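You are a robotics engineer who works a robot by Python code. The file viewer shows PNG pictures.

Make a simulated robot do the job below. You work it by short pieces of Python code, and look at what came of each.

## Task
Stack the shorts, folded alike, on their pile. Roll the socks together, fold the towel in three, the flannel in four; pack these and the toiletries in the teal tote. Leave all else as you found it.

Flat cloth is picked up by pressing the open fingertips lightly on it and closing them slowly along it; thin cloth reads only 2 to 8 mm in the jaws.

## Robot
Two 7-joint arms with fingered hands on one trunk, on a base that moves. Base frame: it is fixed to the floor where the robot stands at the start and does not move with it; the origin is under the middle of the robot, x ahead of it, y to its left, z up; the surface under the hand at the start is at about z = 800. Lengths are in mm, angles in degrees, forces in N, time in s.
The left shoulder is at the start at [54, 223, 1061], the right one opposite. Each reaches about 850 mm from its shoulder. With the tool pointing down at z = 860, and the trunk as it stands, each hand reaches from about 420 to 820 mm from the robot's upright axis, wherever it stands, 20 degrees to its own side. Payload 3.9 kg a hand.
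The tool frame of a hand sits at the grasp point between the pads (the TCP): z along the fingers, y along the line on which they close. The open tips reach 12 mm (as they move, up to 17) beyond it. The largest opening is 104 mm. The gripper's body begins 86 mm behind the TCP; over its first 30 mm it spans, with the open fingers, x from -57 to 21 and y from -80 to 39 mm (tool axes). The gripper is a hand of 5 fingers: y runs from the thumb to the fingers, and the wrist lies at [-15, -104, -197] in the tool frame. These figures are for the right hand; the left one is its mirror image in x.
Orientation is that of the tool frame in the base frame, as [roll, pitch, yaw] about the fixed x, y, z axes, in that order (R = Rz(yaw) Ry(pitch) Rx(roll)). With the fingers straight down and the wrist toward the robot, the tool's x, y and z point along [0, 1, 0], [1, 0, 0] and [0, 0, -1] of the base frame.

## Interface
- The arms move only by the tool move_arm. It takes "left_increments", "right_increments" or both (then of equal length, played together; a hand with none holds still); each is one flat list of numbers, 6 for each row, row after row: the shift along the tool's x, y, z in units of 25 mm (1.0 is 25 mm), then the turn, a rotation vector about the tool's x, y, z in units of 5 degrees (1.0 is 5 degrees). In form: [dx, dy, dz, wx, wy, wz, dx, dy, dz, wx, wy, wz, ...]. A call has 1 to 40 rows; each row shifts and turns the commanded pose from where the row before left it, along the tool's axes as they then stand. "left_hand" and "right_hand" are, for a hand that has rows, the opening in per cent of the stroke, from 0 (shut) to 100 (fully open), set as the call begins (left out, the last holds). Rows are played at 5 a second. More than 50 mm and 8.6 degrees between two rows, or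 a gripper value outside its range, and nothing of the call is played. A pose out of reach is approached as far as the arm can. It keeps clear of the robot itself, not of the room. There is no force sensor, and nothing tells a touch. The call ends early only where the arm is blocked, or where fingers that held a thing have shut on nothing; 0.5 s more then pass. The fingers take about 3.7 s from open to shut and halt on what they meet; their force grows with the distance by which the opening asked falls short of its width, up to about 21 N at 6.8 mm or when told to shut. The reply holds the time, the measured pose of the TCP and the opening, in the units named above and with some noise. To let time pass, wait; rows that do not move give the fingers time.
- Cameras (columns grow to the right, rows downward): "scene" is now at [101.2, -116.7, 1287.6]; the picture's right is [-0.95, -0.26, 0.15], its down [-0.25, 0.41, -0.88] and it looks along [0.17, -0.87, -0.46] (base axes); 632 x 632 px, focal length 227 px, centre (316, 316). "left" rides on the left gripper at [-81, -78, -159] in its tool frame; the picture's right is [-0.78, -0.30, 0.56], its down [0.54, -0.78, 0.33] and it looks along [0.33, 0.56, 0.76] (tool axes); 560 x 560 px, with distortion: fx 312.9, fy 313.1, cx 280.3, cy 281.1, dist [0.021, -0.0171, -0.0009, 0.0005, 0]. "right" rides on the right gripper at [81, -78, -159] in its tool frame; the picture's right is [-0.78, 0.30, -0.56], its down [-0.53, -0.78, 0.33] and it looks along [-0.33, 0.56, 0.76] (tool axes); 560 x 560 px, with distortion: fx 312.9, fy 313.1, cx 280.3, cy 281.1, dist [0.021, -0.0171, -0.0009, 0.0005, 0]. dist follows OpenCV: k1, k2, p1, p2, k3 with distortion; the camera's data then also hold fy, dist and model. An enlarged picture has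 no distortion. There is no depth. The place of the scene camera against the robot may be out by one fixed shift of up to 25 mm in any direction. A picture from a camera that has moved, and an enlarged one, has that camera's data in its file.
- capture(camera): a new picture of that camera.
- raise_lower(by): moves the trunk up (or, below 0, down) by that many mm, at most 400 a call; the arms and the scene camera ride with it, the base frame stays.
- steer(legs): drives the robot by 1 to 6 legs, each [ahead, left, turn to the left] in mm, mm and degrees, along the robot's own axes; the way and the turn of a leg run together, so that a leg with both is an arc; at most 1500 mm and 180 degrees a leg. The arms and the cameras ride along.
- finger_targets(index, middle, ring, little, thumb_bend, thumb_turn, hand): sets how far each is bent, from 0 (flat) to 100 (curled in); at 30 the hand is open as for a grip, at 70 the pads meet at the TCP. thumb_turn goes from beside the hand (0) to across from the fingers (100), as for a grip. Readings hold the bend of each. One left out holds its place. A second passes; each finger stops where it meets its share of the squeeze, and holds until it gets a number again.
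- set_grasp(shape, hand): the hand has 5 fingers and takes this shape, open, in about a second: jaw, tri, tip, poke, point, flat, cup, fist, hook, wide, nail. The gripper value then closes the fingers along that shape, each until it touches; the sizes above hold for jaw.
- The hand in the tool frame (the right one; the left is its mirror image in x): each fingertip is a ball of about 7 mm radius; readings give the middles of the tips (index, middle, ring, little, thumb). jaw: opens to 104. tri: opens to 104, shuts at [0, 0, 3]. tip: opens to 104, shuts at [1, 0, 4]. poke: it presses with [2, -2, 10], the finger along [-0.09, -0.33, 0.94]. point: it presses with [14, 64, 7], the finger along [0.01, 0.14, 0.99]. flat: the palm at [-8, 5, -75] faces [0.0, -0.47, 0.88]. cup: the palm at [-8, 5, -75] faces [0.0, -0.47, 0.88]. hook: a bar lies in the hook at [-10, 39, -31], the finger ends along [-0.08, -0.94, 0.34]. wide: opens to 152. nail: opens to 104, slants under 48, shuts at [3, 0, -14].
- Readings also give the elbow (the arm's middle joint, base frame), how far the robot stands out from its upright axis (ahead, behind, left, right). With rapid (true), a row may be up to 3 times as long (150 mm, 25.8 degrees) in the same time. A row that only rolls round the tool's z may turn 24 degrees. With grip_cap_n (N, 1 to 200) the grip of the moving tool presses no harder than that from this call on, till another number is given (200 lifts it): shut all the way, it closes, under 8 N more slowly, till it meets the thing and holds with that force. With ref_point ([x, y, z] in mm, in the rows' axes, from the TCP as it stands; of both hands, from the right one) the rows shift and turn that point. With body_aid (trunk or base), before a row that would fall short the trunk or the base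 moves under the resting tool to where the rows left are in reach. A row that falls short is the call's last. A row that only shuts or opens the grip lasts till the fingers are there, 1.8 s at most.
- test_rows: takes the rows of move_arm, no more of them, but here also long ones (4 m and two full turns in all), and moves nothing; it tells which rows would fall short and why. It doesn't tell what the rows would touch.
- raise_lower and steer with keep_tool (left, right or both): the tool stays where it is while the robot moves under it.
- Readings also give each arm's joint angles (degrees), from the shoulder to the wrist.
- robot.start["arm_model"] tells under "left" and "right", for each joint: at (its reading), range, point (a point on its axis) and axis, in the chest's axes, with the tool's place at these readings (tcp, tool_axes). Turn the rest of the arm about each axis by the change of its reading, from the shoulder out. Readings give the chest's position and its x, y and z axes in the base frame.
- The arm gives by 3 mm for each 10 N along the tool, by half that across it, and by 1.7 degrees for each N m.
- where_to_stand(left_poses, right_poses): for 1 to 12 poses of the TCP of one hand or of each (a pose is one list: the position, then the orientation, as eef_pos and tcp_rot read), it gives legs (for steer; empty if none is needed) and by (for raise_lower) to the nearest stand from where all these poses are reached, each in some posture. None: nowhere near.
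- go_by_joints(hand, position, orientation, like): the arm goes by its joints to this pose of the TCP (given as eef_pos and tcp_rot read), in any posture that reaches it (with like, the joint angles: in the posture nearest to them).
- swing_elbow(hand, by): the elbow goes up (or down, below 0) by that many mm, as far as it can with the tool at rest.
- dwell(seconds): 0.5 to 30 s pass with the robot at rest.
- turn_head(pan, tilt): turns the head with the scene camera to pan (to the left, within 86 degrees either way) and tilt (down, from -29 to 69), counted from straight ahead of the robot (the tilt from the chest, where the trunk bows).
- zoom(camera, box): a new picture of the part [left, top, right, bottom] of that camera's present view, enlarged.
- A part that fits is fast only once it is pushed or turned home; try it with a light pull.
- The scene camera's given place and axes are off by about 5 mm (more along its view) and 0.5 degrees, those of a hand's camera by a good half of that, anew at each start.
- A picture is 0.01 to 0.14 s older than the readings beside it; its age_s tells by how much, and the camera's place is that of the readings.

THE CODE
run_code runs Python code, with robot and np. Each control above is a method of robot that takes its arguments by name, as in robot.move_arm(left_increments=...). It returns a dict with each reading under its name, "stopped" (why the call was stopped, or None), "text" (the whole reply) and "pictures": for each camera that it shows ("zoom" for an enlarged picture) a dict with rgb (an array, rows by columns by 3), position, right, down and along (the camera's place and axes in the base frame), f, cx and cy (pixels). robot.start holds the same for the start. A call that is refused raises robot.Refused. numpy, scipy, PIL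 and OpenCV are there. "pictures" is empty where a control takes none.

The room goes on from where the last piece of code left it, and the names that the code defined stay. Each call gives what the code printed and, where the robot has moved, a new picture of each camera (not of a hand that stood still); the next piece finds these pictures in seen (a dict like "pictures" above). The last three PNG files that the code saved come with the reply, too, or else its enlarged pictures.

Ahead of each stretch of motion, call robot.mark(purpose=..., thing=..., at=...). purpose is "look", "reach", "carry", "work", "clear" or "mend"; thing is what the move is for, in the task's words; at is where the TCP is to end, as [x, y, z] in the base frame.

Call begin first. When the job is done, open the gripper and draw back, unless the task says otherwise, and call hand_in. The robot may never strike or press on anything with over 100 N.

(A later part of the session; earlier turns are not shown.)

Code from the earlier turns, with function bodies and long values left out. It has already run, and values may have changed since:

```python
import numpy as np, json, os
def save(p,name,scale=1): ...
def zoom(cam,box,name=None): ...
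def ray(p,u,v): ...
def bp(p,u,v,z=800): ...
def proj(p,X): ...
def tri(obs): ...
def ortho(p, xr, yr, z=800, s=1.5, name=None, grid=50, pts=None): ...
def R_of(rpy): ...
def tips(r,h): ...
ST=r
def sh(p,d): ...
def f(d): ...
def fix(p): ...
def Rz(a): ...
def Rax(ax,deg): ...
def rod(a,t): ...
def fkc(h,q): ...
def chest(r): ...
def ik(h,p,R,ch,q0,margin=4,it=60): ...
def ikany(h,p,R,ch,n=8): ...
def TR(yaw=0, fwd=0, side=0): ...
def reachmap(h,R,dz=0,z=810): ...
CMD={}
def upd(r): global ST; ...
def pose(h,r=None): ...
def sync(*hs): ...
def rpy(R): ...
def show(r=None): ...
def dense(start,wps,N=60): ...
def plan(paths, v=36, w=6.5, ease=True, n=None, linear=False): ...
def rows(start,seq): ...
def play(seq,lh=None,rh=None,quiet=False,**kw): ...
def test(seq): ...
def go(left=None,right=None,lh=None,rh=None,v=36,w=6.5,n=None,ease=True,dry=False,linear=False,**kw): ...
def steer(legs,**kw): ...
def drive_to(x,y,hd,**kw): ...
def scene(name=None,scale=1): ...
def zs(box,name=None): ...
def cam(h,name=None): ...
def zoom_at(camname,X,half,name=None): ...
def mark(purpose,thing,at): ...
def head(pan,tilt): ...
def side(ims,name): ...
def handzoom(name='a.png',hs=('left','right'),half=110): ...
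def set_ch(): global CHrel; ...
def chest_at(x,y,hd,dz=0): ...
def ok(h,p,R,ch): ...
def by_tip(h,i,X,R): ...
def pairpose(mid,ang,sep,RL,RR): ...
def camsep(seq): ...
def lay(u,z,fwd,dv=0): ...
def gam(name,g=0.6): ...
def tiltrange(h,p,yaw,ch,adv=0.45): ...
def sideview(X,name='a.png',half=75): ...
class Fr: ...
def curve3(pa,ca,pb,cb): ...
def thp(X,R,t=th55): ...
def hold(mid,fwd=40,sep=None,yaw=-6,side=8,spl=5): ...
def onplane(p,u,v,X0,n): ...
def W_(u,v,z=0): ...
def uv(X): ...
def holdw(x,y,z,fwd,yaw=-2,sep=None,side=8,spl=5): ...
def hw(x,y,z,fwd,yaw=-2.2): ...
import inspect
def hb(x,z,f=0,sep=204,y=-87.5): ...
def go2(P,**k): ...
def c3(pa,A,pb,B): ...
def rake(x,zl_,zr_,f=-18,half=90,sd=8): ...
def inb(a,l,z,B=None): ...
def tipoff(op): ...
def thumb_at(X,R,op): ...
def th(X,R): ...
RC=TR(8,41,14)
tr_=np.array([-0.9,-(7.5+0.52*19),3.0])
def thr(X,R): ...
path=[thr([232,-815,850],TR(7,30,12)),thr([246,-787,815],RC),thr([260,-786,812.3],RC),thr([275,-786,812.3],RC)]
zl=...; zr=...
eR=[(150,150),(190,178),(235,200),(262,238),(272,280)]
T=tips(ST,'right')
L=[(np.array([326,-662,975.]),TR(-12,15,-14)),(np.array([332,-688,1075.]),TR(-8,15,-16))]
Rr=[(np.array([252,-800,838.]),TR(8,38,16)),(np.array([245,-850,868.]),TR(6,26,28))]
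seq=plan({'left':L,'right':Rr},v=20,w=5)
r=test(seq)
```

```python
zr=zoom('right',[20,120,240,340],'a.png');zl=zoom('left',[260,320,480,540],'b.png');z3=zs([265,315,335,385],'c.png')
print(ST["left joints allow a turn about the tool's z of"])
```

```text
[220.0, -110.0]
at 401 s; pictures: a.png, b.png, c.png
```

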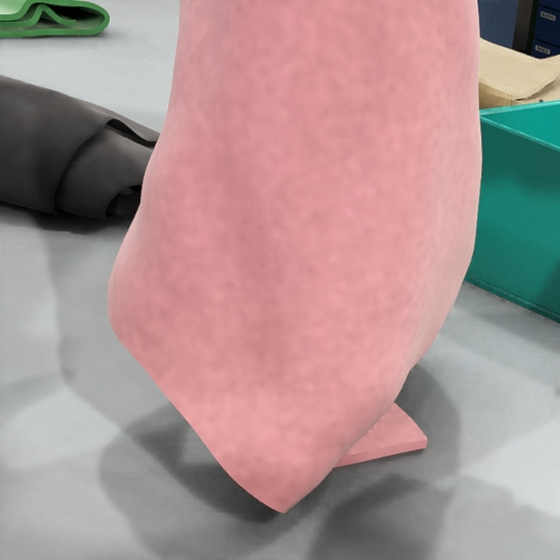

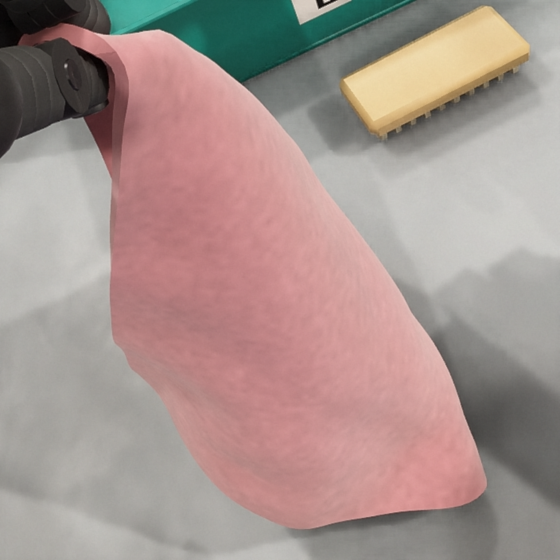

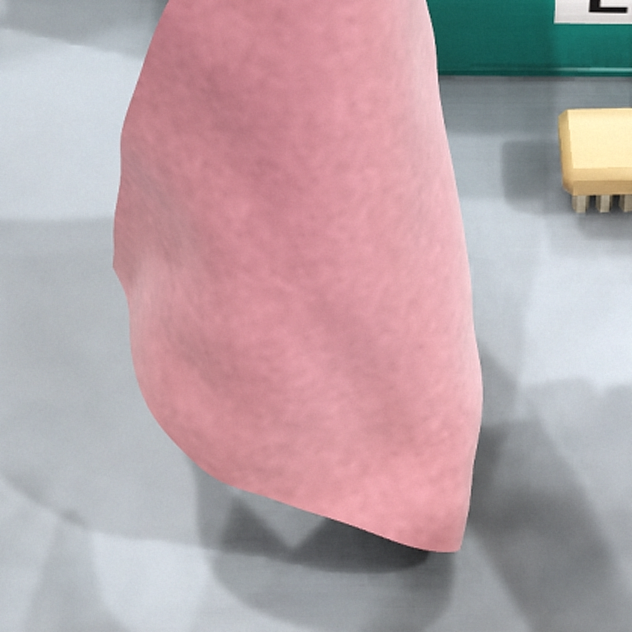

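```python
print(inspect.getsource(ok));set_ch()
def exit_dir(R):
    d=R@np.array([-np.sin(np.radians(50)),0,np.cos(np.radians(50))]);return round(np.degrees(np.arctan2(d[1],d[0]))),round(np.degrees(np.arccos(-d[2])))
print(exit_dir(CMD['left'][1]))
for P_ in ([330,-600,1140],[330,-480,1140]):
  for y,f,s in [(20,20,40),(40,20,40),(60,20,40),(30,40,30),(50,40,30),(30,10,60),(50,10,60),(80,15,10),(100,15,0),(120,15,-10)]:
    R=TR(y,f,s);print(P_,(y,f,s),exit_dir(R),ok('left',np.array(P_,float),R))
```

```text
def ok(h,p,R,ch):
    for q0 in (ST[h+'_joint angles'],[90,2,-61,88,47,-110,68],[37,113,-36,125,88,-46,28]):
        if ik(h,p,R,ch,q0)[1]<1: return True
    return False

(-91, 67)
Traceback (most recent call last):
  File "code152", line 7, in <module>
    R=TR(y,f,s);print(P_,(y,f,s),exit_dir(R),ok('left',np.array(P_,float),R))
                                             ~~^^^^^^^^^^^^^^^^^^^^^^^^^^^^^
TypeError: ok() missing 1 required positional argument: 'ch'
at 401 s; pictures: none, as the robot has not moved
```

```python
def reach(h,path,**k):
    seq=plan({h:path},v=40,w=7.5)
    n=len(seq[h]);r=robot.test_rows(**{h+'_increments':rows(CMD[h],seq[h][:40])});t=r['text'].split('\n')[0]
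    return n,t[:170]
for P_ in ([330,-600,1140],[330,-480,1140]):
  for y,f,s in [(20,20,40),(40,20,40),(60,20,40),(30,40,30),(50,40,30),(30,10,60),(50,10,60),(80,15,10),(100,15,0),(120,15,-10)]:
    R=TR(y,f,s);print(P_,(y,f,s),exit_dir(R),reach('left',[(np.array(P_,float),R)]))
```

```text
[330, -600, 1140] (20, 20, 40) (-7, 22) (11, 'every row is in reach')
[330, -600, 1140] (40, 20, 40) (13, 22) (13, 'every row is in reach')
[330, -600, 1140] (60, 20, 40) (33, 22) (15, 'left hand would fall short: row 14 (row 14: joint 3, 6 at its end (1 is at the shoulder); short by 3.0 mm and 4.0 degrees; no clear posture reaches the last pose from her')
[330, -600, 1140] (30, 40, 30) (0, 44) (12, 'every row is in reach')
[330, -600, 1140] (50, 40, 30) (20, 44) (14, 'every row is in reach')
[330, -600, 1140] (30, 10, 60) (75, 14) (14, 'every row is in reach')
[330, -600, 1140] (50, 10, 60) (95, 14) (16, 'left hand would fall short: row 14, 15 (row 14: joint 3, 6 at its end (1 is at the shoulder); short by 4.0 mm and 4.0 degrees; no clear posture reaches the last pose from')
[330, -600, 1140] (80, 15, 10) (7, 42) (15, 'every row is in reach')
[330, -600, 1140] (100, 15, 0) (22, 52) (17, 'every row is in reach')
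[330, -600, 1140] (120, 15, -10) (38, 61) (19, 'left hand would fall short: row 18 (row 18: joint 3, 6 at its end (1 is at the shoulder); short by 5.0 mm and 6.0 degrees; the last pose is in reach with the trunk moved ')
[330, -480, 1140] (20, 20, 40) (-7, 22) (11, 'every row is in reach')
[330, -480, 1140] (40, 20, 40) (13, 22) (13, 'every row is in reach')
[330, -480, 1140] (60, 20, 40) (33, 22) (15, 'every row is in reach')
[330, -480, 1140] (30, 40, 30) (0, 44) (12, 'every row is in reach')
[330, -480, 1140] (50, 40, 30) (20, 44) (14, 'every row is in reach')
[330, -480, 1140] (30, 10, 60) (75, 14) (14, 'every row is in reach')
[330, -480, 1140] (50, 10, 60) (95, 14) (16, 'left hand would fall short: row 15, 16 (row 15: joint 3, 6 at its end (1 is at the shoulder); short by 5.0 mm and 3.0 degrees; another posture of the arm reaches the last')
[330, -480, 1140] (80, 15, 10) (7, 42) (15, 'every row is in reach')
[330, -480, 1140] (100, 15, 0) (22, 52) (17, 'every row is in reach')
[330, -480, 1140] (120, 15, -10) (38, 61) (19, 'every row is in reach')
at 401 s; pictures: scene
```

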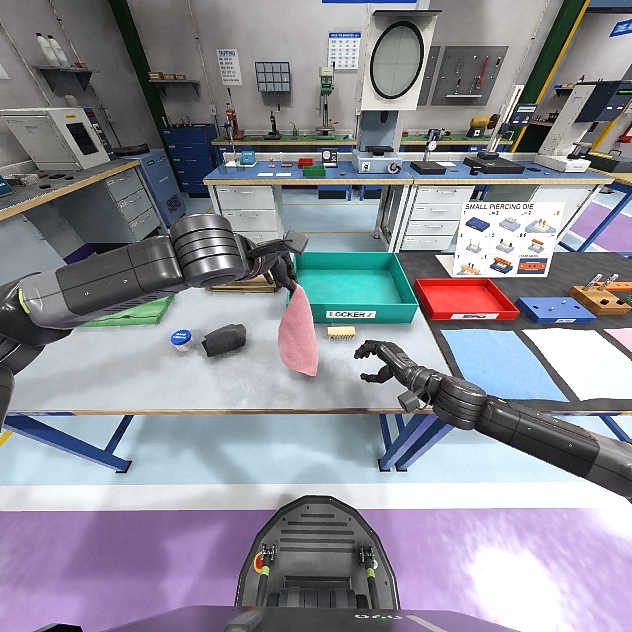

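```python
L=[(np.array([330,-660,1130.]),TR(5,13,10)),(np.array([330,-630,1150.]),TR(38,12,45))]
seq=plan({'left':L},v=20,w=6);r=test(seq)
if 'every row' in r['text']:
    mark('mend','flannel',L[-1][0])
    play(seq)
    z2=zs([215,225,375,385],'c.png');pr=cam('right','b.png')
```

```text
TEST 16 every row is in reach
left fingertips at the last pose, as now bent (base frame): [[334.0, -627.0, 1143.0], [324.0, -620.0, 1156.0], [313.0, -617.0, 1168.0], [311.0, -617.0, 1187.0], [322.0, -632.0, 1145.0]]
t 404.8 stopped: None base [-183.4, -699.9, -6.2]
  left [329.7, -630.3, 1149.7] [163.1, -43.9, 139.7] open 0.0 err [-0.3 -0.3 -0.3] q [129, -12, -136, 61, 100, -115, 75]
  right [244.6, -850.7, 868.2] [151.2, -24.8, 109.0] open 36.8 err [-0.4 -0.7  0.2] q [36, 58, -64, 122, 1, -28, 86]
at 406 s; pictures: scene, left, c.png, b.png
```

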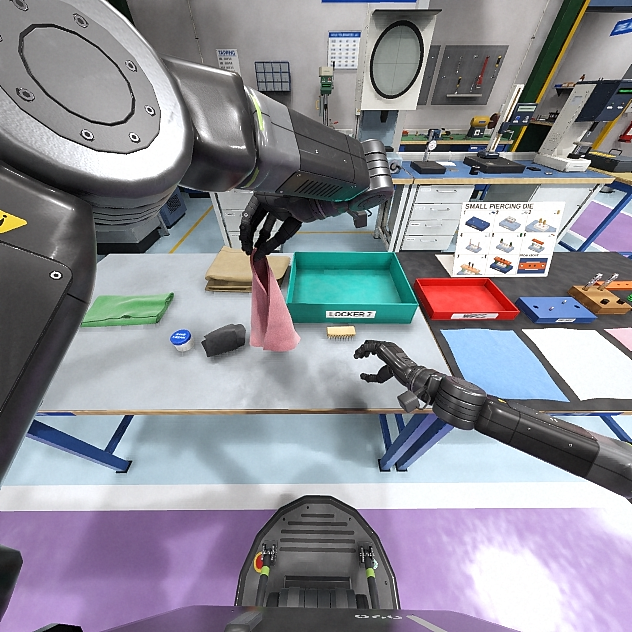

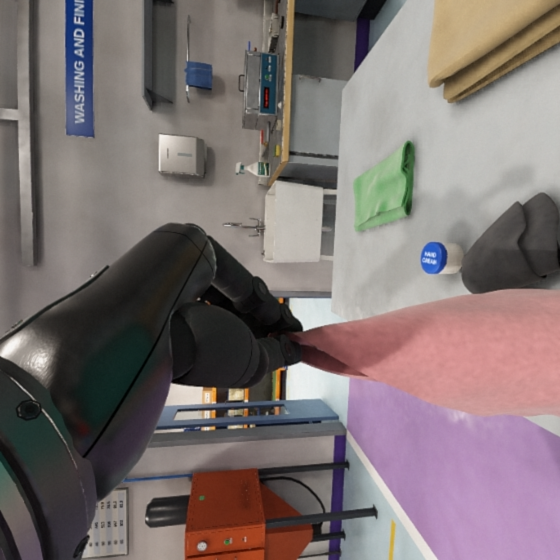

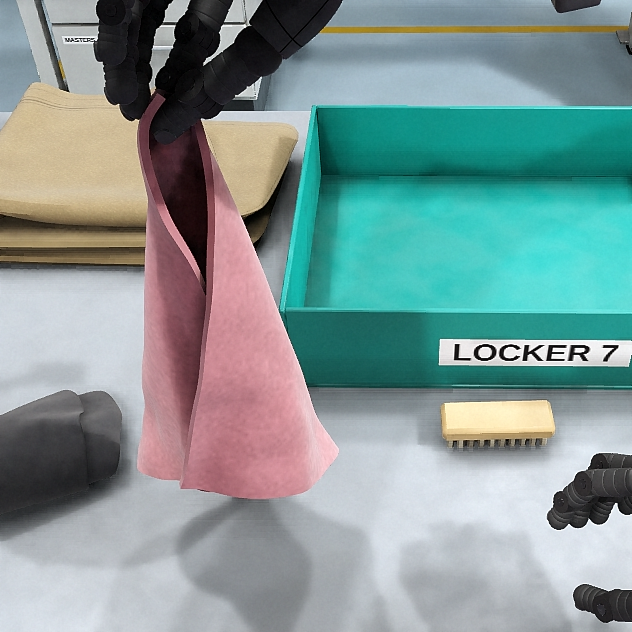

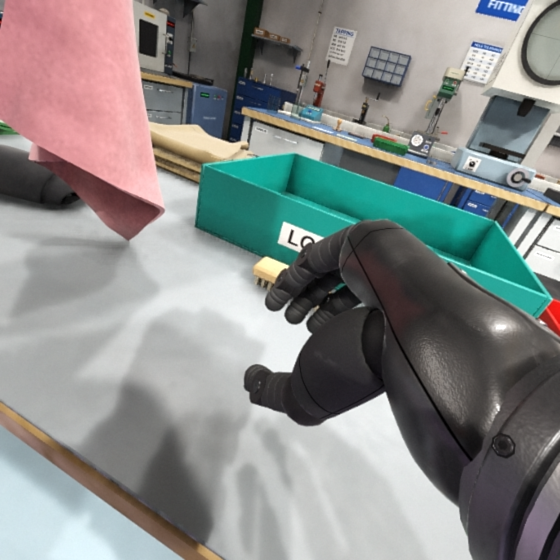

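```python
def HS(az,pitch=0,roll=0):
    # handshake: tool z heading az, pitched down; fingers on the right; roll>0 turns the fingers toward the top
    z=np.array([1.,0,0]);y=np.array([0,-1.,0]);R0=np.stack([np.cross(y,z),y,z],1)
    return Rz(az)@Rax([0,1,0],pitch)@Rax([1,0,0],-roll)@R0
print(HS(0,0,30).round(2))
for P_ in ([270,-640,930],[330,-720,930]):
  for az,pt,ro in [(20,0,0),(0,0,0),(-20,0,0),(-35,0,0),(0,25,0),(-20,25,0),(-40,25,0),(-20,10,30),(-40,10,30),(-55,10,30)]:
    R=HS(az,pt,ro);P1=np.array(P_,float)
    print(P_,(az,pt,ro),reach('right',[(P1+[-40,-90,0],TR(-5,60,10)),(P1,R)]))
z2=zs([240,290,320,370],'c.png');zr=zoom('right',[0,60,200,260],'b.png')
```

```text
[[ 0.   0.   1. ]
 [ 0.5 -0.9  0. ]
 [ 0.9  0.5  0. ]]
[270, -640, 930] (20, 0, 0) (19, 'every row is in reach')
[270, -640, 930] (0, 0, 0) (20, "right hand would fall short: row 18, 19 (row 18: the arm would meet the robot's body; short by 3.0 mm and 4.0 degrees; no clear posture reaches the last pose from here; i")
[270, -640, 930] (-20, 0, 0) (21, "right hand would fall short: row 16, 17, 18, 19, 20 (row 16: the arm would meet the robot's body; short by 7.0 mm and 7.0 degrees; no clear posture reaches the last pose ")
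[270, -640, 930] (-35, 0, 0) (22, "right hand would fall short: row 15, 16, 17, 18, 19, 20, 21 (row 15: the arm would meet the robot's body; short by 7.0 mm and 7.0 degrees; no clear posture reaches the la")
[270, -640, 930] (0, 25, 0) (19, "right hand would fall short: row 16, 17, 18 (row 16: the arm would meet the robot's body; short by 7.0 mm and 7.0 degrees; no clear posture reaches the last pose from her")
[270, -640, 930] (-20, 25, 0) (21, "right hand would fall short: row 15, 16, 17, 18, 19, 20 (row 15: the arm would meet the robot's body; short by 7.0 mm and 7.0 degrees; no clear posture reaches the last p")
[270, -640, 930] (-40, 25, 0) (23, "right hand would fall short: row 14, 15, 16, 17, 18, 19, 20, 21, 22 (row 14: the arm would meet the robot's body; short by 4.0 mm and 4.0 degrees; no clear posture reache")
[270, -640, 930] (-20, 10, 30) (17, "right hand would fall short: row 14, 15, 16, 17 (row 14: the arm would meet the robot's body; short by 9.0 mm and 7.0 degrees; no clear posture reaches the last pose from")
[270, -640, 930] (-40, 10, 30) (19, "right hand would fall short: row 13, 14, 15, 16, 17, 18 (row 13: the arm would meet the robot's body; short by 4.0 mm and 3.0 degrees; no clear posture reaches the last p")
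[270, -640, 930] (-55, 10, 30) (20, "right hand would fall short: row 12, 13, 14, 15, 16, 17, 18, 19 (row 12: the arm would meet the robot's body; short by 5.0 mm and 4.0 degrees; no clear posture reaches th")
[330, -720, 930] (20, 0, 0) (19, 'every row is in reach')
[330, -720, 930] (0, 0, 0) (20, 'every row is in reach')
[330, -720, 930] (-20, 0, 0) (21, "right hand would fall short: row 20 (row 20: the arm would meet the robot's body; short by 5.0 mm and 6.0 degrees; no clear posture reaches the last pose from here; it do")
[330, -720, 930] (-35, 0, 0) (22, "right hand would fall short: row 18, 19, 20, 21 (row 18: the arm would meet the robot's body; short by 4.0 mm and 5.0 degrees; no clear posture reaches the last pose from")
[330, -720, 930] (0, 25, 0) (19, 'every row is in reach')
[330, -720, 930] (-20, 25, 0) (21, "right hand would fall short: row 19, 20 (row 19: the arm would meet the robot's body; short by 7.0 mm and 7.0 degrees; another posture of the arm reaches the last pose; w")
[330, -720, 930] (-40, 25, 0) (23, "right hand would fall short: row 18, 19, 20, 21, 22 (row 18: the arm would meet the robot's body; short by 6.0 mm and 7.0 degrees; no clear posture reaches the last pose ")
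[330, -720, 930] (-20, 10, 30) (17, 'every row is in reach')
[330, -720, 930] (-40, 10, 30) (19, "right hand would fall short: row 16, 17, 18, 19 (row 16: the arm would meet the robot's body; short by 5.0 mm and 4.0 degrees; no clear posture reaches the last pose from")
[330, -720, 930] (-55, 10, 30) (20, "right hand would fall short: row 16, 17, 18, 19 (row 16: the arm would meet the robot's body; short by 8.0 mm and 8.0 degrees; no clear posture reaches the last pose from")
at 406 s; pictures: scene, c.png, b.png
```

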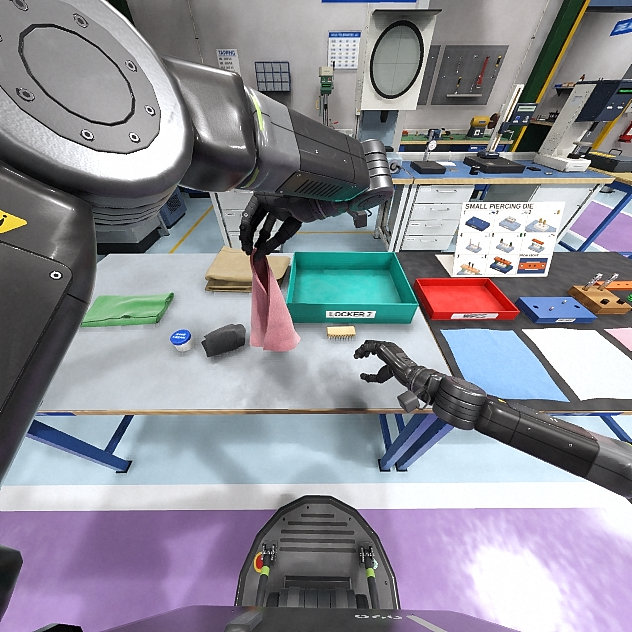

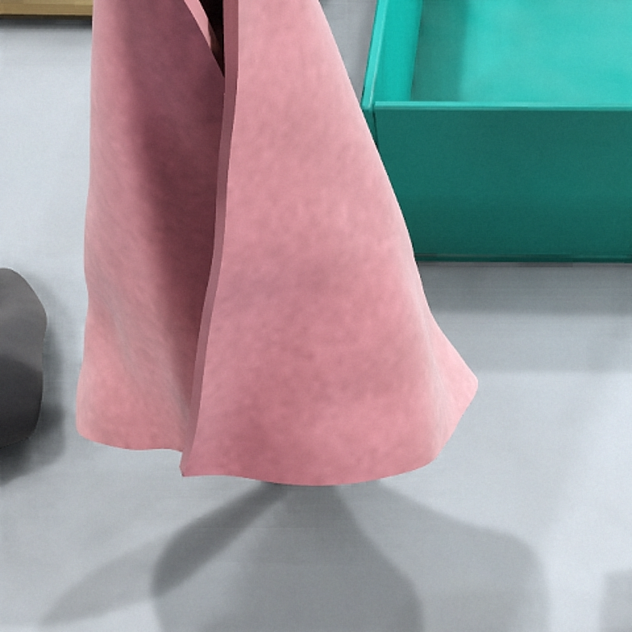

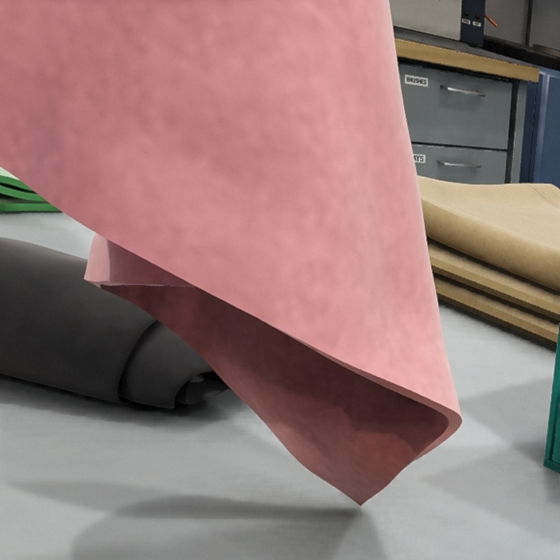

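```python
eS=[(183,475),(230,478),(280,483),(350,483),(400,473),(435,458),(455,430),(478,385)]
for X,e in curve3(zr,[(0,166),(45,203),(90,232),(170,273),(250,312),(330,355),(400,388),(458,414)],z2,eS): print(X,e)
print('D',bp(zr,361,505,800))
o,d=ray(z2,183,475);Bp=CMD['left'][0]
for t in np.arange(560,680,15): X=o+d/np.linalg.norm(d)*t;print(X.round(),np.linalg.norm(X-Bp).round())
print('Afold',tri([(zr,85,279),(z2,80,433)]))
```

```text
[ 271.8 -613.6  929.8] [0.3 0.3]
[ 276.2 -620.4  922.7] [0. 0.]
[ 274.2 -637.   920.4] [0. 0.]
[ 273.  -663.2  918.1] [0. 0.]
[ 280.6 -679.3  912.3] [0.1 0.1]
[ 296.5 -689.8  901.7] [0. 0.]
[ 317.8 -696.3  889.8] [0.1 0.1]
[ 339.5 -701.9  878. ] [0. 0.]
D [ 382.4 -627.6  800. ]
[ 279. -612.  921.] 235.0
[ 288. -609.  909.] 245.0
[ 297. -607.  897.] 256.0
[ 306. -605.  886.] 266.0
[ 316. -602.  874.] 278.0
[ 325. -600.  863.] 289.0
[ 334. -597.  851.] 301.0
[ 343. -595.  839.] 313.0
Afold (array([ 325.4, -568.5,  884.6]), array([2.8, 2.8]))
at 406 s; pictures: none, as the robot has not moved
```

```python
for Bq in ([480,-630,1230],[480,-720,1230],[560,-680,1230]):
    Bq=np.array(Bq,float)
    for y,f,s in [(38,12,45),(55,12,45),(70,12,40),(90,12,30)]:
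        print('L',Bq,(y,f,s),reach('left',[(Bq,TR(y,f,s))])[1][:60])
    P1=Bq+[-55,10,-205]
    for az,pt,ro in [(-20,0,0),(-35,0,0),(-50,0,0),(-35,20,0),(-35,0,25),(-50,0,25)]:
        print('  R',P1,(az,pt,ro),reach('right',[(P1+[-60,-120,0],TR(-5,60,10)),(P1,HS(az,pt,ro))])[1][:110])
```

```text
L [ 480. -630. 1230.] (38, 12, 45) left hand would fall short: row 4, 5, 6 (row 4: joint 2, 6 a
L [ 480. -630. 1230.] (55, 12, 45) left hand would fall short: row 3, 4, 5, 6 (row 3: joint 3, 
L [ 480. -630. 1230.] (70, 12, 40) left hand would fall short: row 2, 3, 4, 5, 6 (row 2: joint 
L [ 480. -630. 1230.] (90, 12, 30) left hand would fall short: row 3, 4, 5, 6, 7, 8, 9 (row 3: 
  R [ 425. -620. 1025.] (-20, 0, 0) right hand would fall short: row 16, 17, 18, 19, 20 (row 16: joint 2 at its end (1 is at the shoulder); short 
  R [ 425. -620. 1025.] (-35, 0, 0) right hand would fall short: row 15, 16, 17, 18, 19, 20, 21 (row 15: the arm would meet the robot's body; shor
  R [ 425. -620. 1025.] (-50, 0, 0) right hand would fall short: row 14, 15, 16, 17, 18, 19, 20, 21, 22 (row 14: the arm would meet the robot's bo
  R [ 425. -620. 1025.] (-35, 20, 0) right hand would fall short: row 16, 17, 18, 19, 20, 21, 22 (row 16: joint 2 at its end (1 is at the shoulder)
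  R [ 425. -620. 1025.] (-35, 0, 25) right hand would fall short: row 14, 15, 16, 17, 18 (row 14: the arm would meet the robot's body; short by 10.
  R [ 425. -620. 1025.] (-50, 0, 25) right hand would fall short: row 14, 15, 16, 17, 18, 19, 20 (row 14: the arm would meet the robot's body; shor
L [ 480. -720. 1230.] (38, 12, 45) left hand would fall short: row 3, 4, 5, 6, 7 (row 3: the ar
L [ 480. -720. 1230.] (55, 12, 45) left hand would fall short: row 2, 3, 4, 5, 6, 7 (row 2: the
L [ 480. -720. 1230.] (70, 12, 40) left hand would fall short: row 2, 3, 4, 5, 6, 7 (row 2: joi
L [ 480. -720. 1230.] (90, 12, 30) left hand would fall short: row 2, 3, 4, 5, 6, 7, 8, 9 (row 
  R [ 425. -710. 1025.] (-20, 0, 0) right hand would fall short: row 20, 21 (row 20: joint 7 at its end (1 is at the shoulder); short by 10.0 mm a
  R [ 425. -710. 1025.] (-35, 0, 0) right hand would fall short: row 19, 20, 21, 22 (row 19: the arm would meet the robot's body; short by 11.0 mm
  R [ 425. -710. 1025.] (-50, 0, 0) right hand would fall short: row 17, 18, 19, 20, 21, 22, 23 (row 17: the arm would meet the robot's body; shor
  R [ 425. -710. 1025.] (-35, 20, 0) right hand would fall short: row 18, 19, 20, 21, 22 (row 18: the arm would meet the robot's body; short by 10.
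  R [ 425. -710. 1025.] (-35, 0, 25) right hand would fall short: row 16, 17, 18, 19 (row 16: the arm would meet the robot's body; short by 5.0 mm 
  R [ 425. -710. 1025.] (-50, 0, 25) right hand would fall short: row 16, 17, 18, 19, 20 (row 16: the arm would meet the robot's body; short by 10.
L [ 560. -680. 1230.] (38, 12, 45) left hand would fall short: row 3, 4, 5, 6, 7, 8 (row 3: the
L [ 560. -680. 1230.] (55, 12, 45) left hand would fall short: row 3, 4, 5, 6, 7, 8 (row 3: joi
L [ 560. -680. 1230.] (70, 12, 40) left hand would fall short: row 2, 3, 4, 5, 6, 7, 8 (row 2: 
L [ 560. -680. 1230.] (90, 12, 30) left hand would fall short: row 2, 3, 4, 5, 6, 7, 8, 9 (row 
  R [ 505. -670. 1025.] (-20, 0, 0) right hand would fall short: row 18, 19, 20, 21, 22 (row 18: the arm would meet the robot's body; short by 8.0
  R [ 505. -670. 1025.] (-35, 0, 0) right hand would fall short: row 17, 18, 19, 20, 21, 22, 23 (row 17: the arm would meet the robot's body; shor
  R [ 505. -670. 1025.] (-50, 0, 0) right hand would fall short: row 16, 17, 18, 19, 20, 21, 22, 23, 24 (row 16: the arm would meet the robot's bo
  R [ 505. -670. 1025.] (-35, 20, 0) right hand would fall short: row 17, 18, 19, 20, 21, 22, 23 (row 17: the arm would meet the robot's body; shor
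  R [ 505. -670. 1025.] (-35, 0, 25) right hand would fall short: row 16, 17, 18, 19, 20, 21 (row 16: the arm would meet the robot's body; short by
  R [ 505. -670. 1025.] (-50, 0, 25) right hand would fall short: row 15, 16, 17, 18, 19, 20, 21, 22 (row 15: the arm is stretched; short by 4.0 mm
at 406 s; pictures: scene
```

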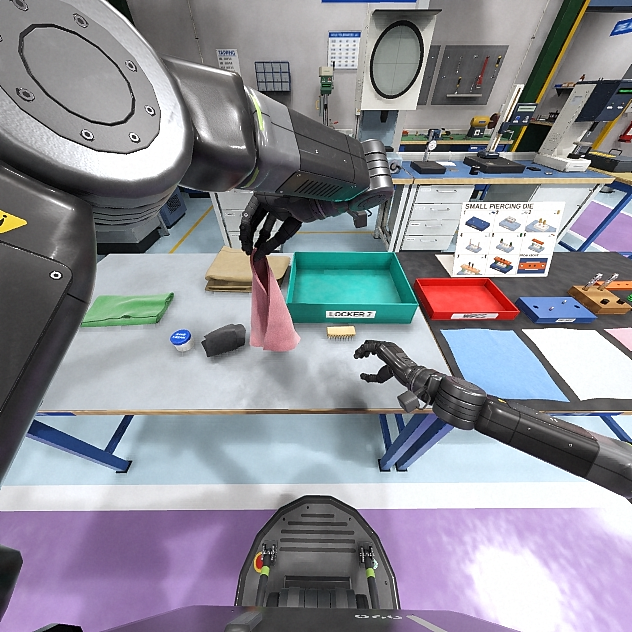

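```python
for az,pt in [(20,0),(25,0),(15,0),(25,-10),(30,0)]:
    R=HS(az,pt,0)
    path=[(np.array([225,-770,985.]),TR(-10,60,50)),(np.array([245,-668,1075.]),R),(np.array([320,-645,1085.]),R),(np.array([285,-655,945.]),R)]
    print(az,pt,reach('right',path))
z2=zs([235,235,295,295],'c.png');zl=zoom('left',[270,270,430,430],'b.png')
```

```text
20 0 (24, 'every row is in reach')
25 0 (24, 'every row is in reach')
15 0 (24, 'every row is in reach')
25 -10 (24, 'right hand would fall short: row 24 (row 24: joint 7 at its end (1 is at the shoulder); short by 12.0 mm and 1.0 degrees; another posture of the arm reaches the last pose')
30 0 (23, 'every row is in reach')
at 406 s; pictures: scene, c.png, b.png
```

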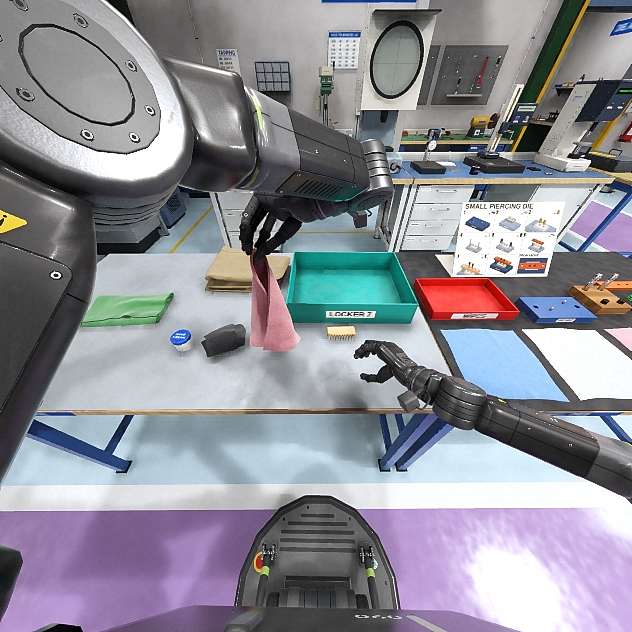

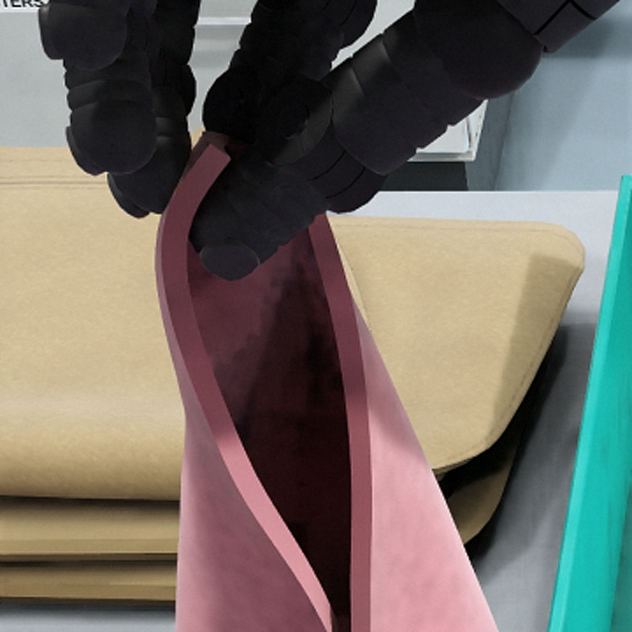

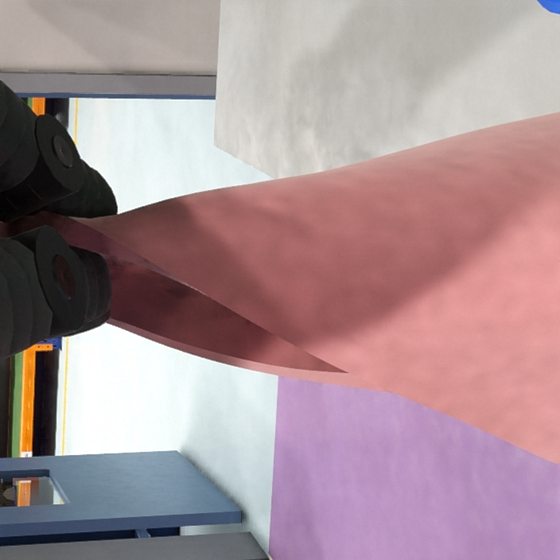

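```python
RH=HS(15,0,0)
path=[(np.array([225,-770,975.]),TR(-10,60,50)),(np.array([240,-658,1058.]),RH)]
seq=plan({'right':path},v=32,w=7.5);r=test(seq)
if 'every row' in r['text']:
    mark('reach','flannel',path[-1][0])
    play(seq,rh=26)
    zr=zoom('right',[60,120,440,500],'a.png');z2=zs([225,235,345,355],'c.png');pl=cam('left','b.png')
```

```text
TEST 17 every row is in reach
right fingertips at the last pose, as now bent (base frame): [[250.0, -681.0, 1064.0], [250.0, -681.0, 1047.0], [247.0, -682.0, 1030.0], [235.0, -687.0, 1015.0], [236.0, -632.0, 1058.0]]
t 410.7 stopped: None base [-183.4, -699.9, -6.2]
  left [329.6, -628.2, 1149.2] [163.2, -43.9, 139.6] open 0.0 err [-0.4  1.8 -0.8] q [129, -12, -136, 61, 100, -115, 75]
  right [239.9, -657.7, 1058.3] [-135.3, -89.9, -30.0] open 27.3 err [-0.1  0.3  0.3] q [39, -7, -78, 110, -62, -111, 150]
at 411 s; pictures: scene, right, a.png, c.png, b.png
```

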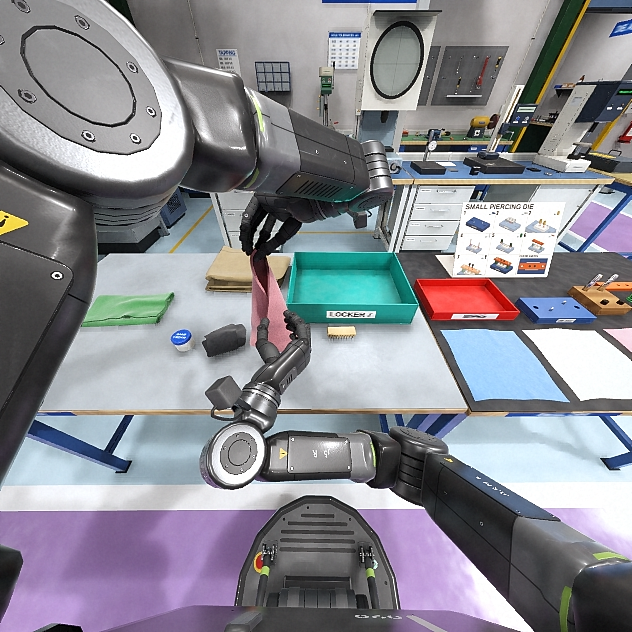

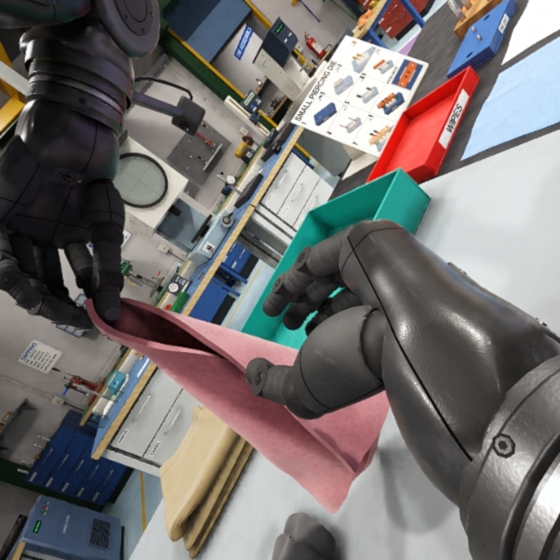

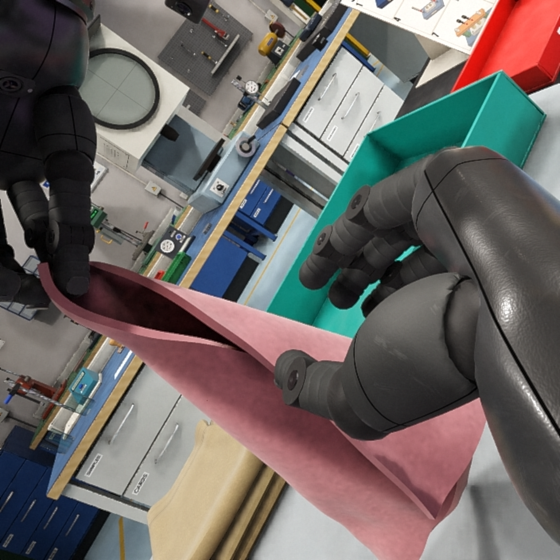

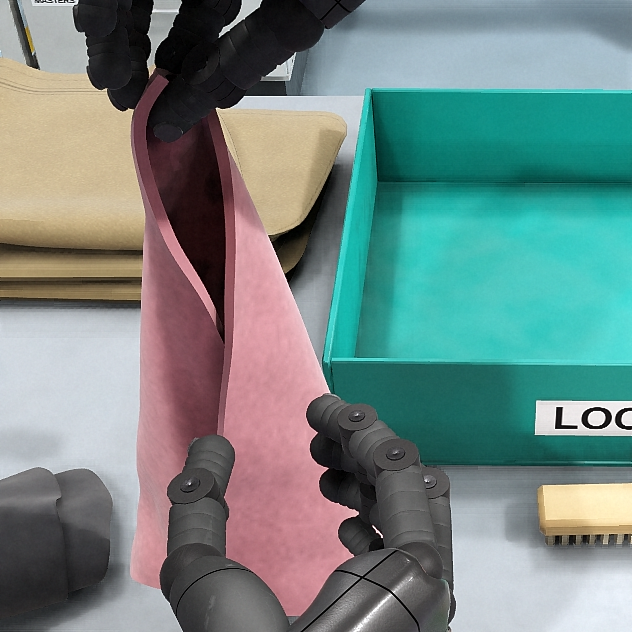

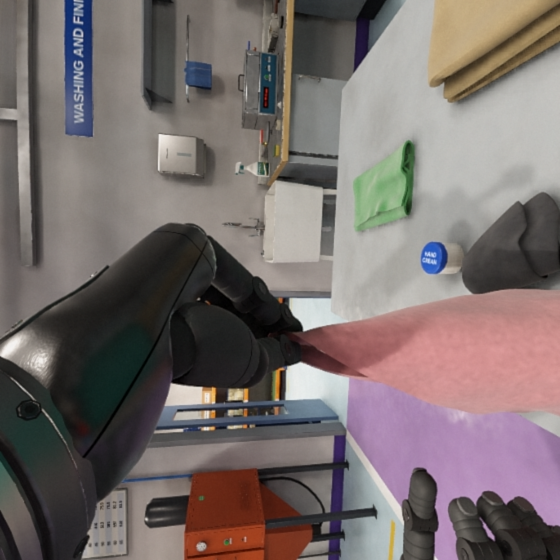

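```python
zr=zoom('right',[80,270,380,570-10-0],None) if False else zr
bcR=[(90,263),(130,272),(170,291),(210,320),(250,348),(280,365),(345,436),(385,470),(432,516)]
bcS=[(213,115),(225,165),(230,220),(230,280),(228,340),(223,420),(215,500),(200,590)]
for X,e in curve3(zr,[(110,266),(130,272),(170,291),(210,320),(250,348),(275,362),(385,470),(432,516)],z2,bcS): print('BC',X,e)
baS=[(160,75),(140,115),(143,170),(165,225),(195,280),(222,335)]
for X,e in curve3(zr,[(55,298),(90,320),(135,333),(190,341),(240,349)],z2,baS): print('BA',X,e)
zl=zoom('left',[280,200,560,480],'b.png');zr2=zoom('right',[240,360,400,520],'a.png')
```

```text
BC [ 331.4 -645.3 1137.3] [0.8 0.8]
BC [ 330.7 -646.7 1127.7] [0. 0.]
BC [ 321.9 -647.4 1105.9] [0. 0.]
BC [ 321.7 -644.3 1079.6] [0.1 0.1]
BC [ 311.2 -640.6 1055.4] [0.1 0.1]
BC [ 290.8 -639.1 1047. ] [0. 0.]
BC [ 314.7 -616.1  940. ] [0.1 0.1]
BC [ 311.6 -604.3  896. ] [0.3 0.3]
BA [ 314.3 -621.5 1148.8] [2.7 2.7]
BA [ 346.7 -617.  1130.2] [0.6 0.6]
BA [ 321.5 -621.1 1109.7] [0.1 0.1]
BA [ 312.6 -629.5 1085.4] [0.1 0.1]
BA [ 303.9 -637.6 1062.3] [0.2 0.2]
at 411 s; pictures: b.png, a.png
```

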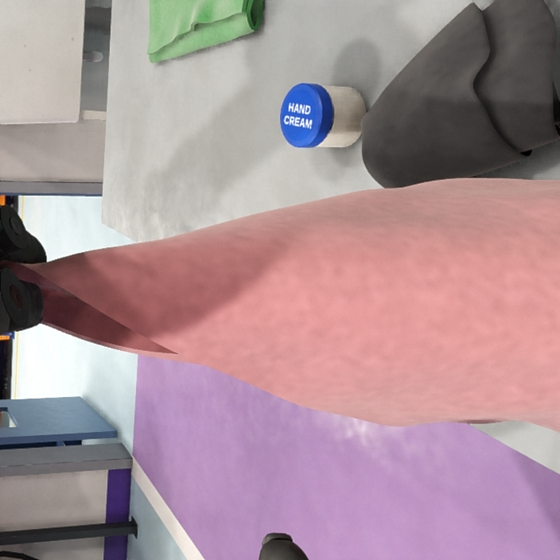

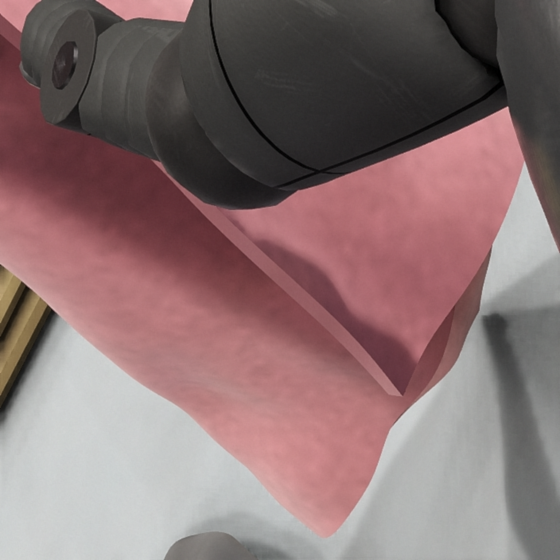

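```python
for X,e in curve3(zl,[(60,290),(100,313),(140,335),(178,353),(210,358),(260,385),(320,410),(390,426),(480,423)],z2,bcS): print('BC',X,e)
for X,e in curve3(zl,[(50,323),(90,337),(130,347),(170,353)],z2,baS): print('BA',X,e)
C1=tri([(zr2,402,396),(zs([240,290,320,370]),183,475)]);print('C',C1)
```

```text
BC [ 329.1 -646.4 1137.3] [0.2 0.2]
BC [ 322.8 -648.1 1126. ] [0.1 0.1]
BC [ 316.5 -648.6 1114.3] [0.1 0.1]
BC [ 310.5 -647.8 1102. ] [0.1 0.1]
BC [ 308.2 -646.3 1091. ] [0.2 0.2]
BC [ 298.7 -643.8 1073.2] [0. 0.]
BC [ 288.2 -639.6 1049.3] [0.1 0.1]
BC [ 278.7 -633.1 1017.9] [0.2 0.2]
BC [ 271.6 -620.2  967.5] [0. 0.]
BA [ 313.7 -622.1 1133.7] [0.1 0.1]
BA [ 309.  -623.3 1120.4] [0.1 0.1]
BA [ 306.3 -626.  1108.1] [0.2 0.2]
BA [ 305.  -629.6 1096. ] [0.2 0.2]
C (array([ 283.4, -607.4,  918.7]), array([2.5, 2.5]))
at 411 s; pictures: 712_zoom.png
```

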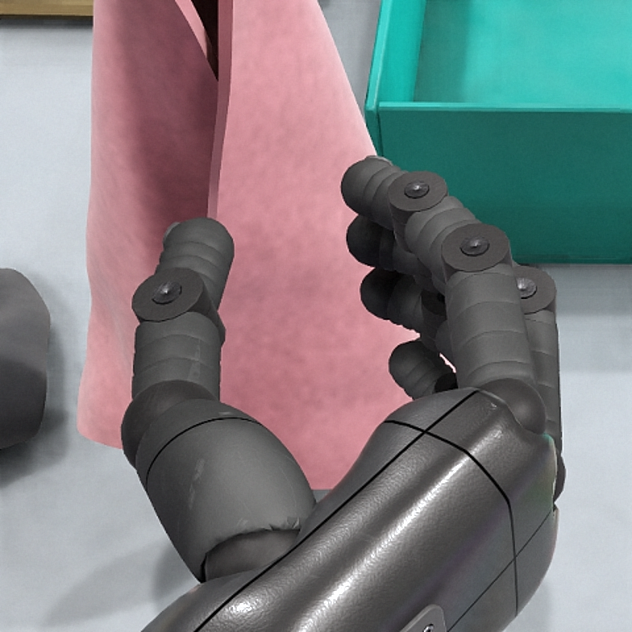

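```python
tr_=np.array(ST['right_fingertips'][4]);print(tr_)
RH=HS(14,0,0)
path=[thr([262,-621,1036],RH),thr([286,-619,1032],RH),thr([299,-627,1032],RH),thr([305,-646,1032],RH)]
seq=plan({'right':path},v=12,w=6);r=test(seq)
if 'every row' in r['text']:
    mark('reach','flannel',path[-1][0])
    play(seq)
    print(tips(ST,'right').round())
    zr=zoom('right',[120,180,440,500],'a.png');z2=zs([235,255,325,345],'c.png');zl=zoom('left',[300,220,560,480],'b.png')
```

```text
[  0.5 -21.    3.5]
TEST 10 every row is in reach
right fingertips at the last pose, as now bent (base frame): [[316.0, -686.0, 1038.0], [315.0, -685.0, 1021.0], [312.0, -687.0, 1004.0], [301.0, -692.0, 989.0], [305.0, -646.0, 1032.0]]
t 413.3 stopped: None base [-183.4, -699.9, -6.2]
  left [329.6, -628.4, 1149.3] [163.2, -44.0, 139.6] open 0.0 err [-0.4  1.6 -0.7] q [129, -12, -136, 61, 100, -115, 76]
  right [306.4, -667.2, 1031.5] [-132.8, -89.9, -33.2] open 27.3 err [-0.3  0.   0. ] q [47, -4, -78, 99, -50, -107, 162]
[[ 316. -687. 1037.]
 [ 316. -685. 1020.]
 [ 311. -687. 1003.]
 [ 301. -691.  988.]
 [ 305. -646. 1032.]]
at 416 s; pictures: scene, right, a.png, c.png, b.png
```

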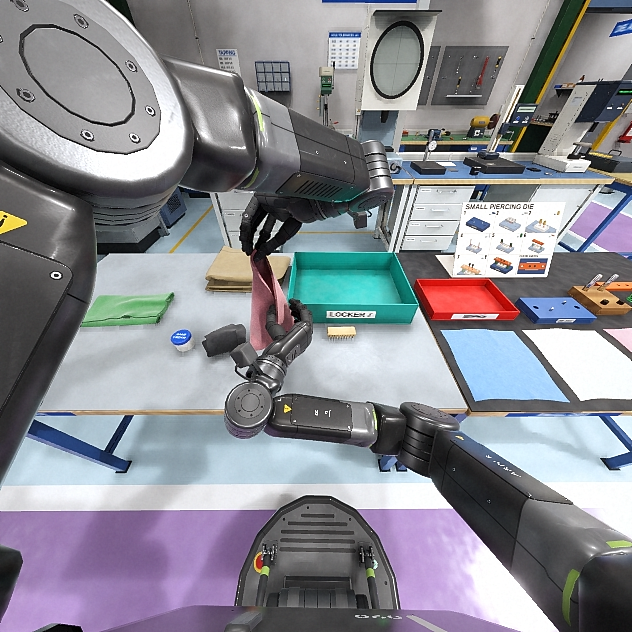

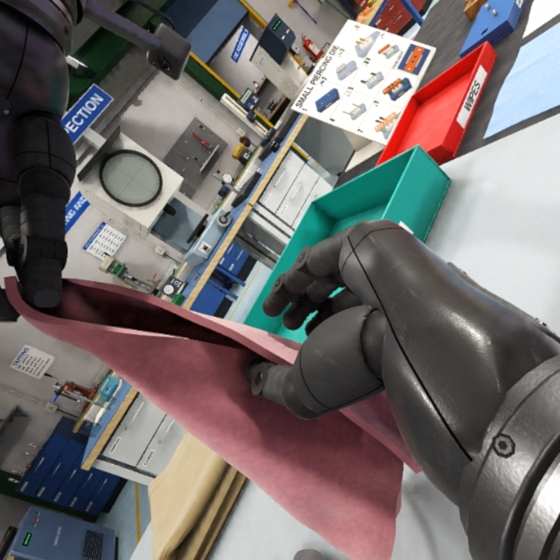

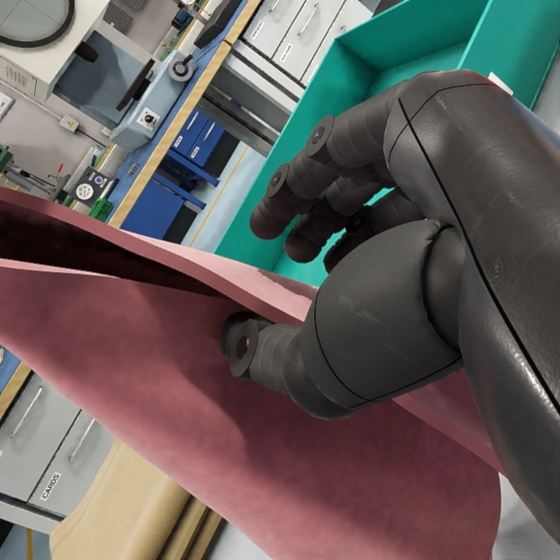

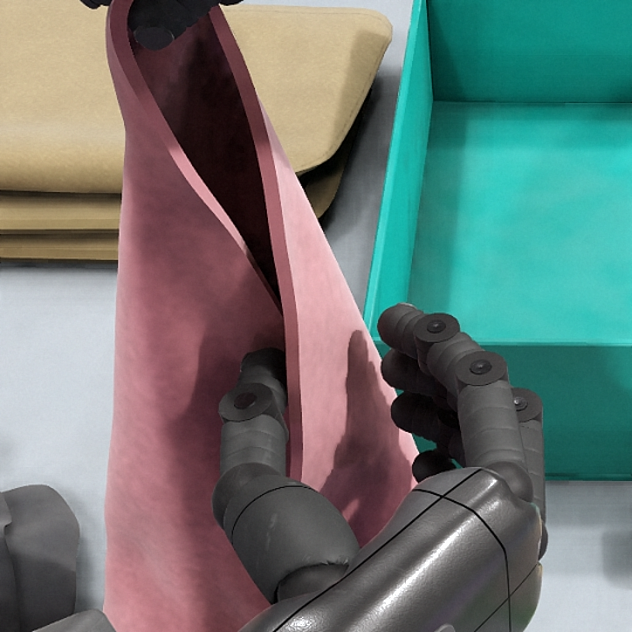

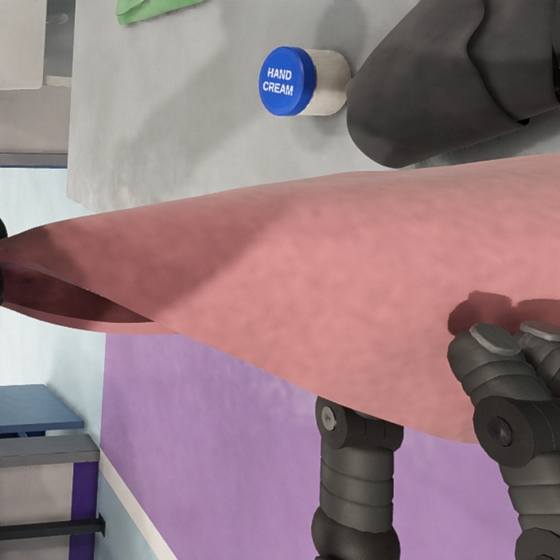

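```python
RH2=HS(16,0,0)
path=[thr([303,-662,1003],RH),thr([299,-680,970],RH2)]
seq=plan({'right':path},v=12,w=6);r=test(seq)
if 'every row' in r['text']:
    mark('reach','flannel',path[-1][0])
    play(seq)
    print(tips(ST,'right').round())
    zr=zoom('right',[120,180,440,500],'a.png');z2=zs([245,275,345,375],'c.png');zl=zoom('left',[340,260,560,480],'b.png')
```

```text
TEST 8 every row is in reach
right fingertips at the last pose, as now bent (base frame): [[311.0, -720.0, 976.0], [311.0, -719.0, 959.0], [307.0, -721.0, 942.0], [296.0, -726.0, 927.0], [299.0, -680.0, 970.0]]
t 417.8 stopped: None base [-183.4, -699.9, -6.2]
  left [329.6, -628.5, 1149.3] [163.2, -44.0, 139.6] open 0.0 err [-0.4  1.5 -0.7] q [129, -12, -136, 61, 100, -115, 76]
  right [301.3, -700.6, 969.7] [-137.2, -89.9, -26.9] open 27.3 err [-0.1  0.6  0.2] q [34, 3, -73, 101, -60, -95, 164]
[[ 311. -720.  975.]
 [ 311. -718.  958.]
 [ 307. -720.  942.]
 [ 296. -725.  926.]
 [ 299. -679.  970.]]
at 418 s; pictures: scene, right, a.png, c.png, b.png
```

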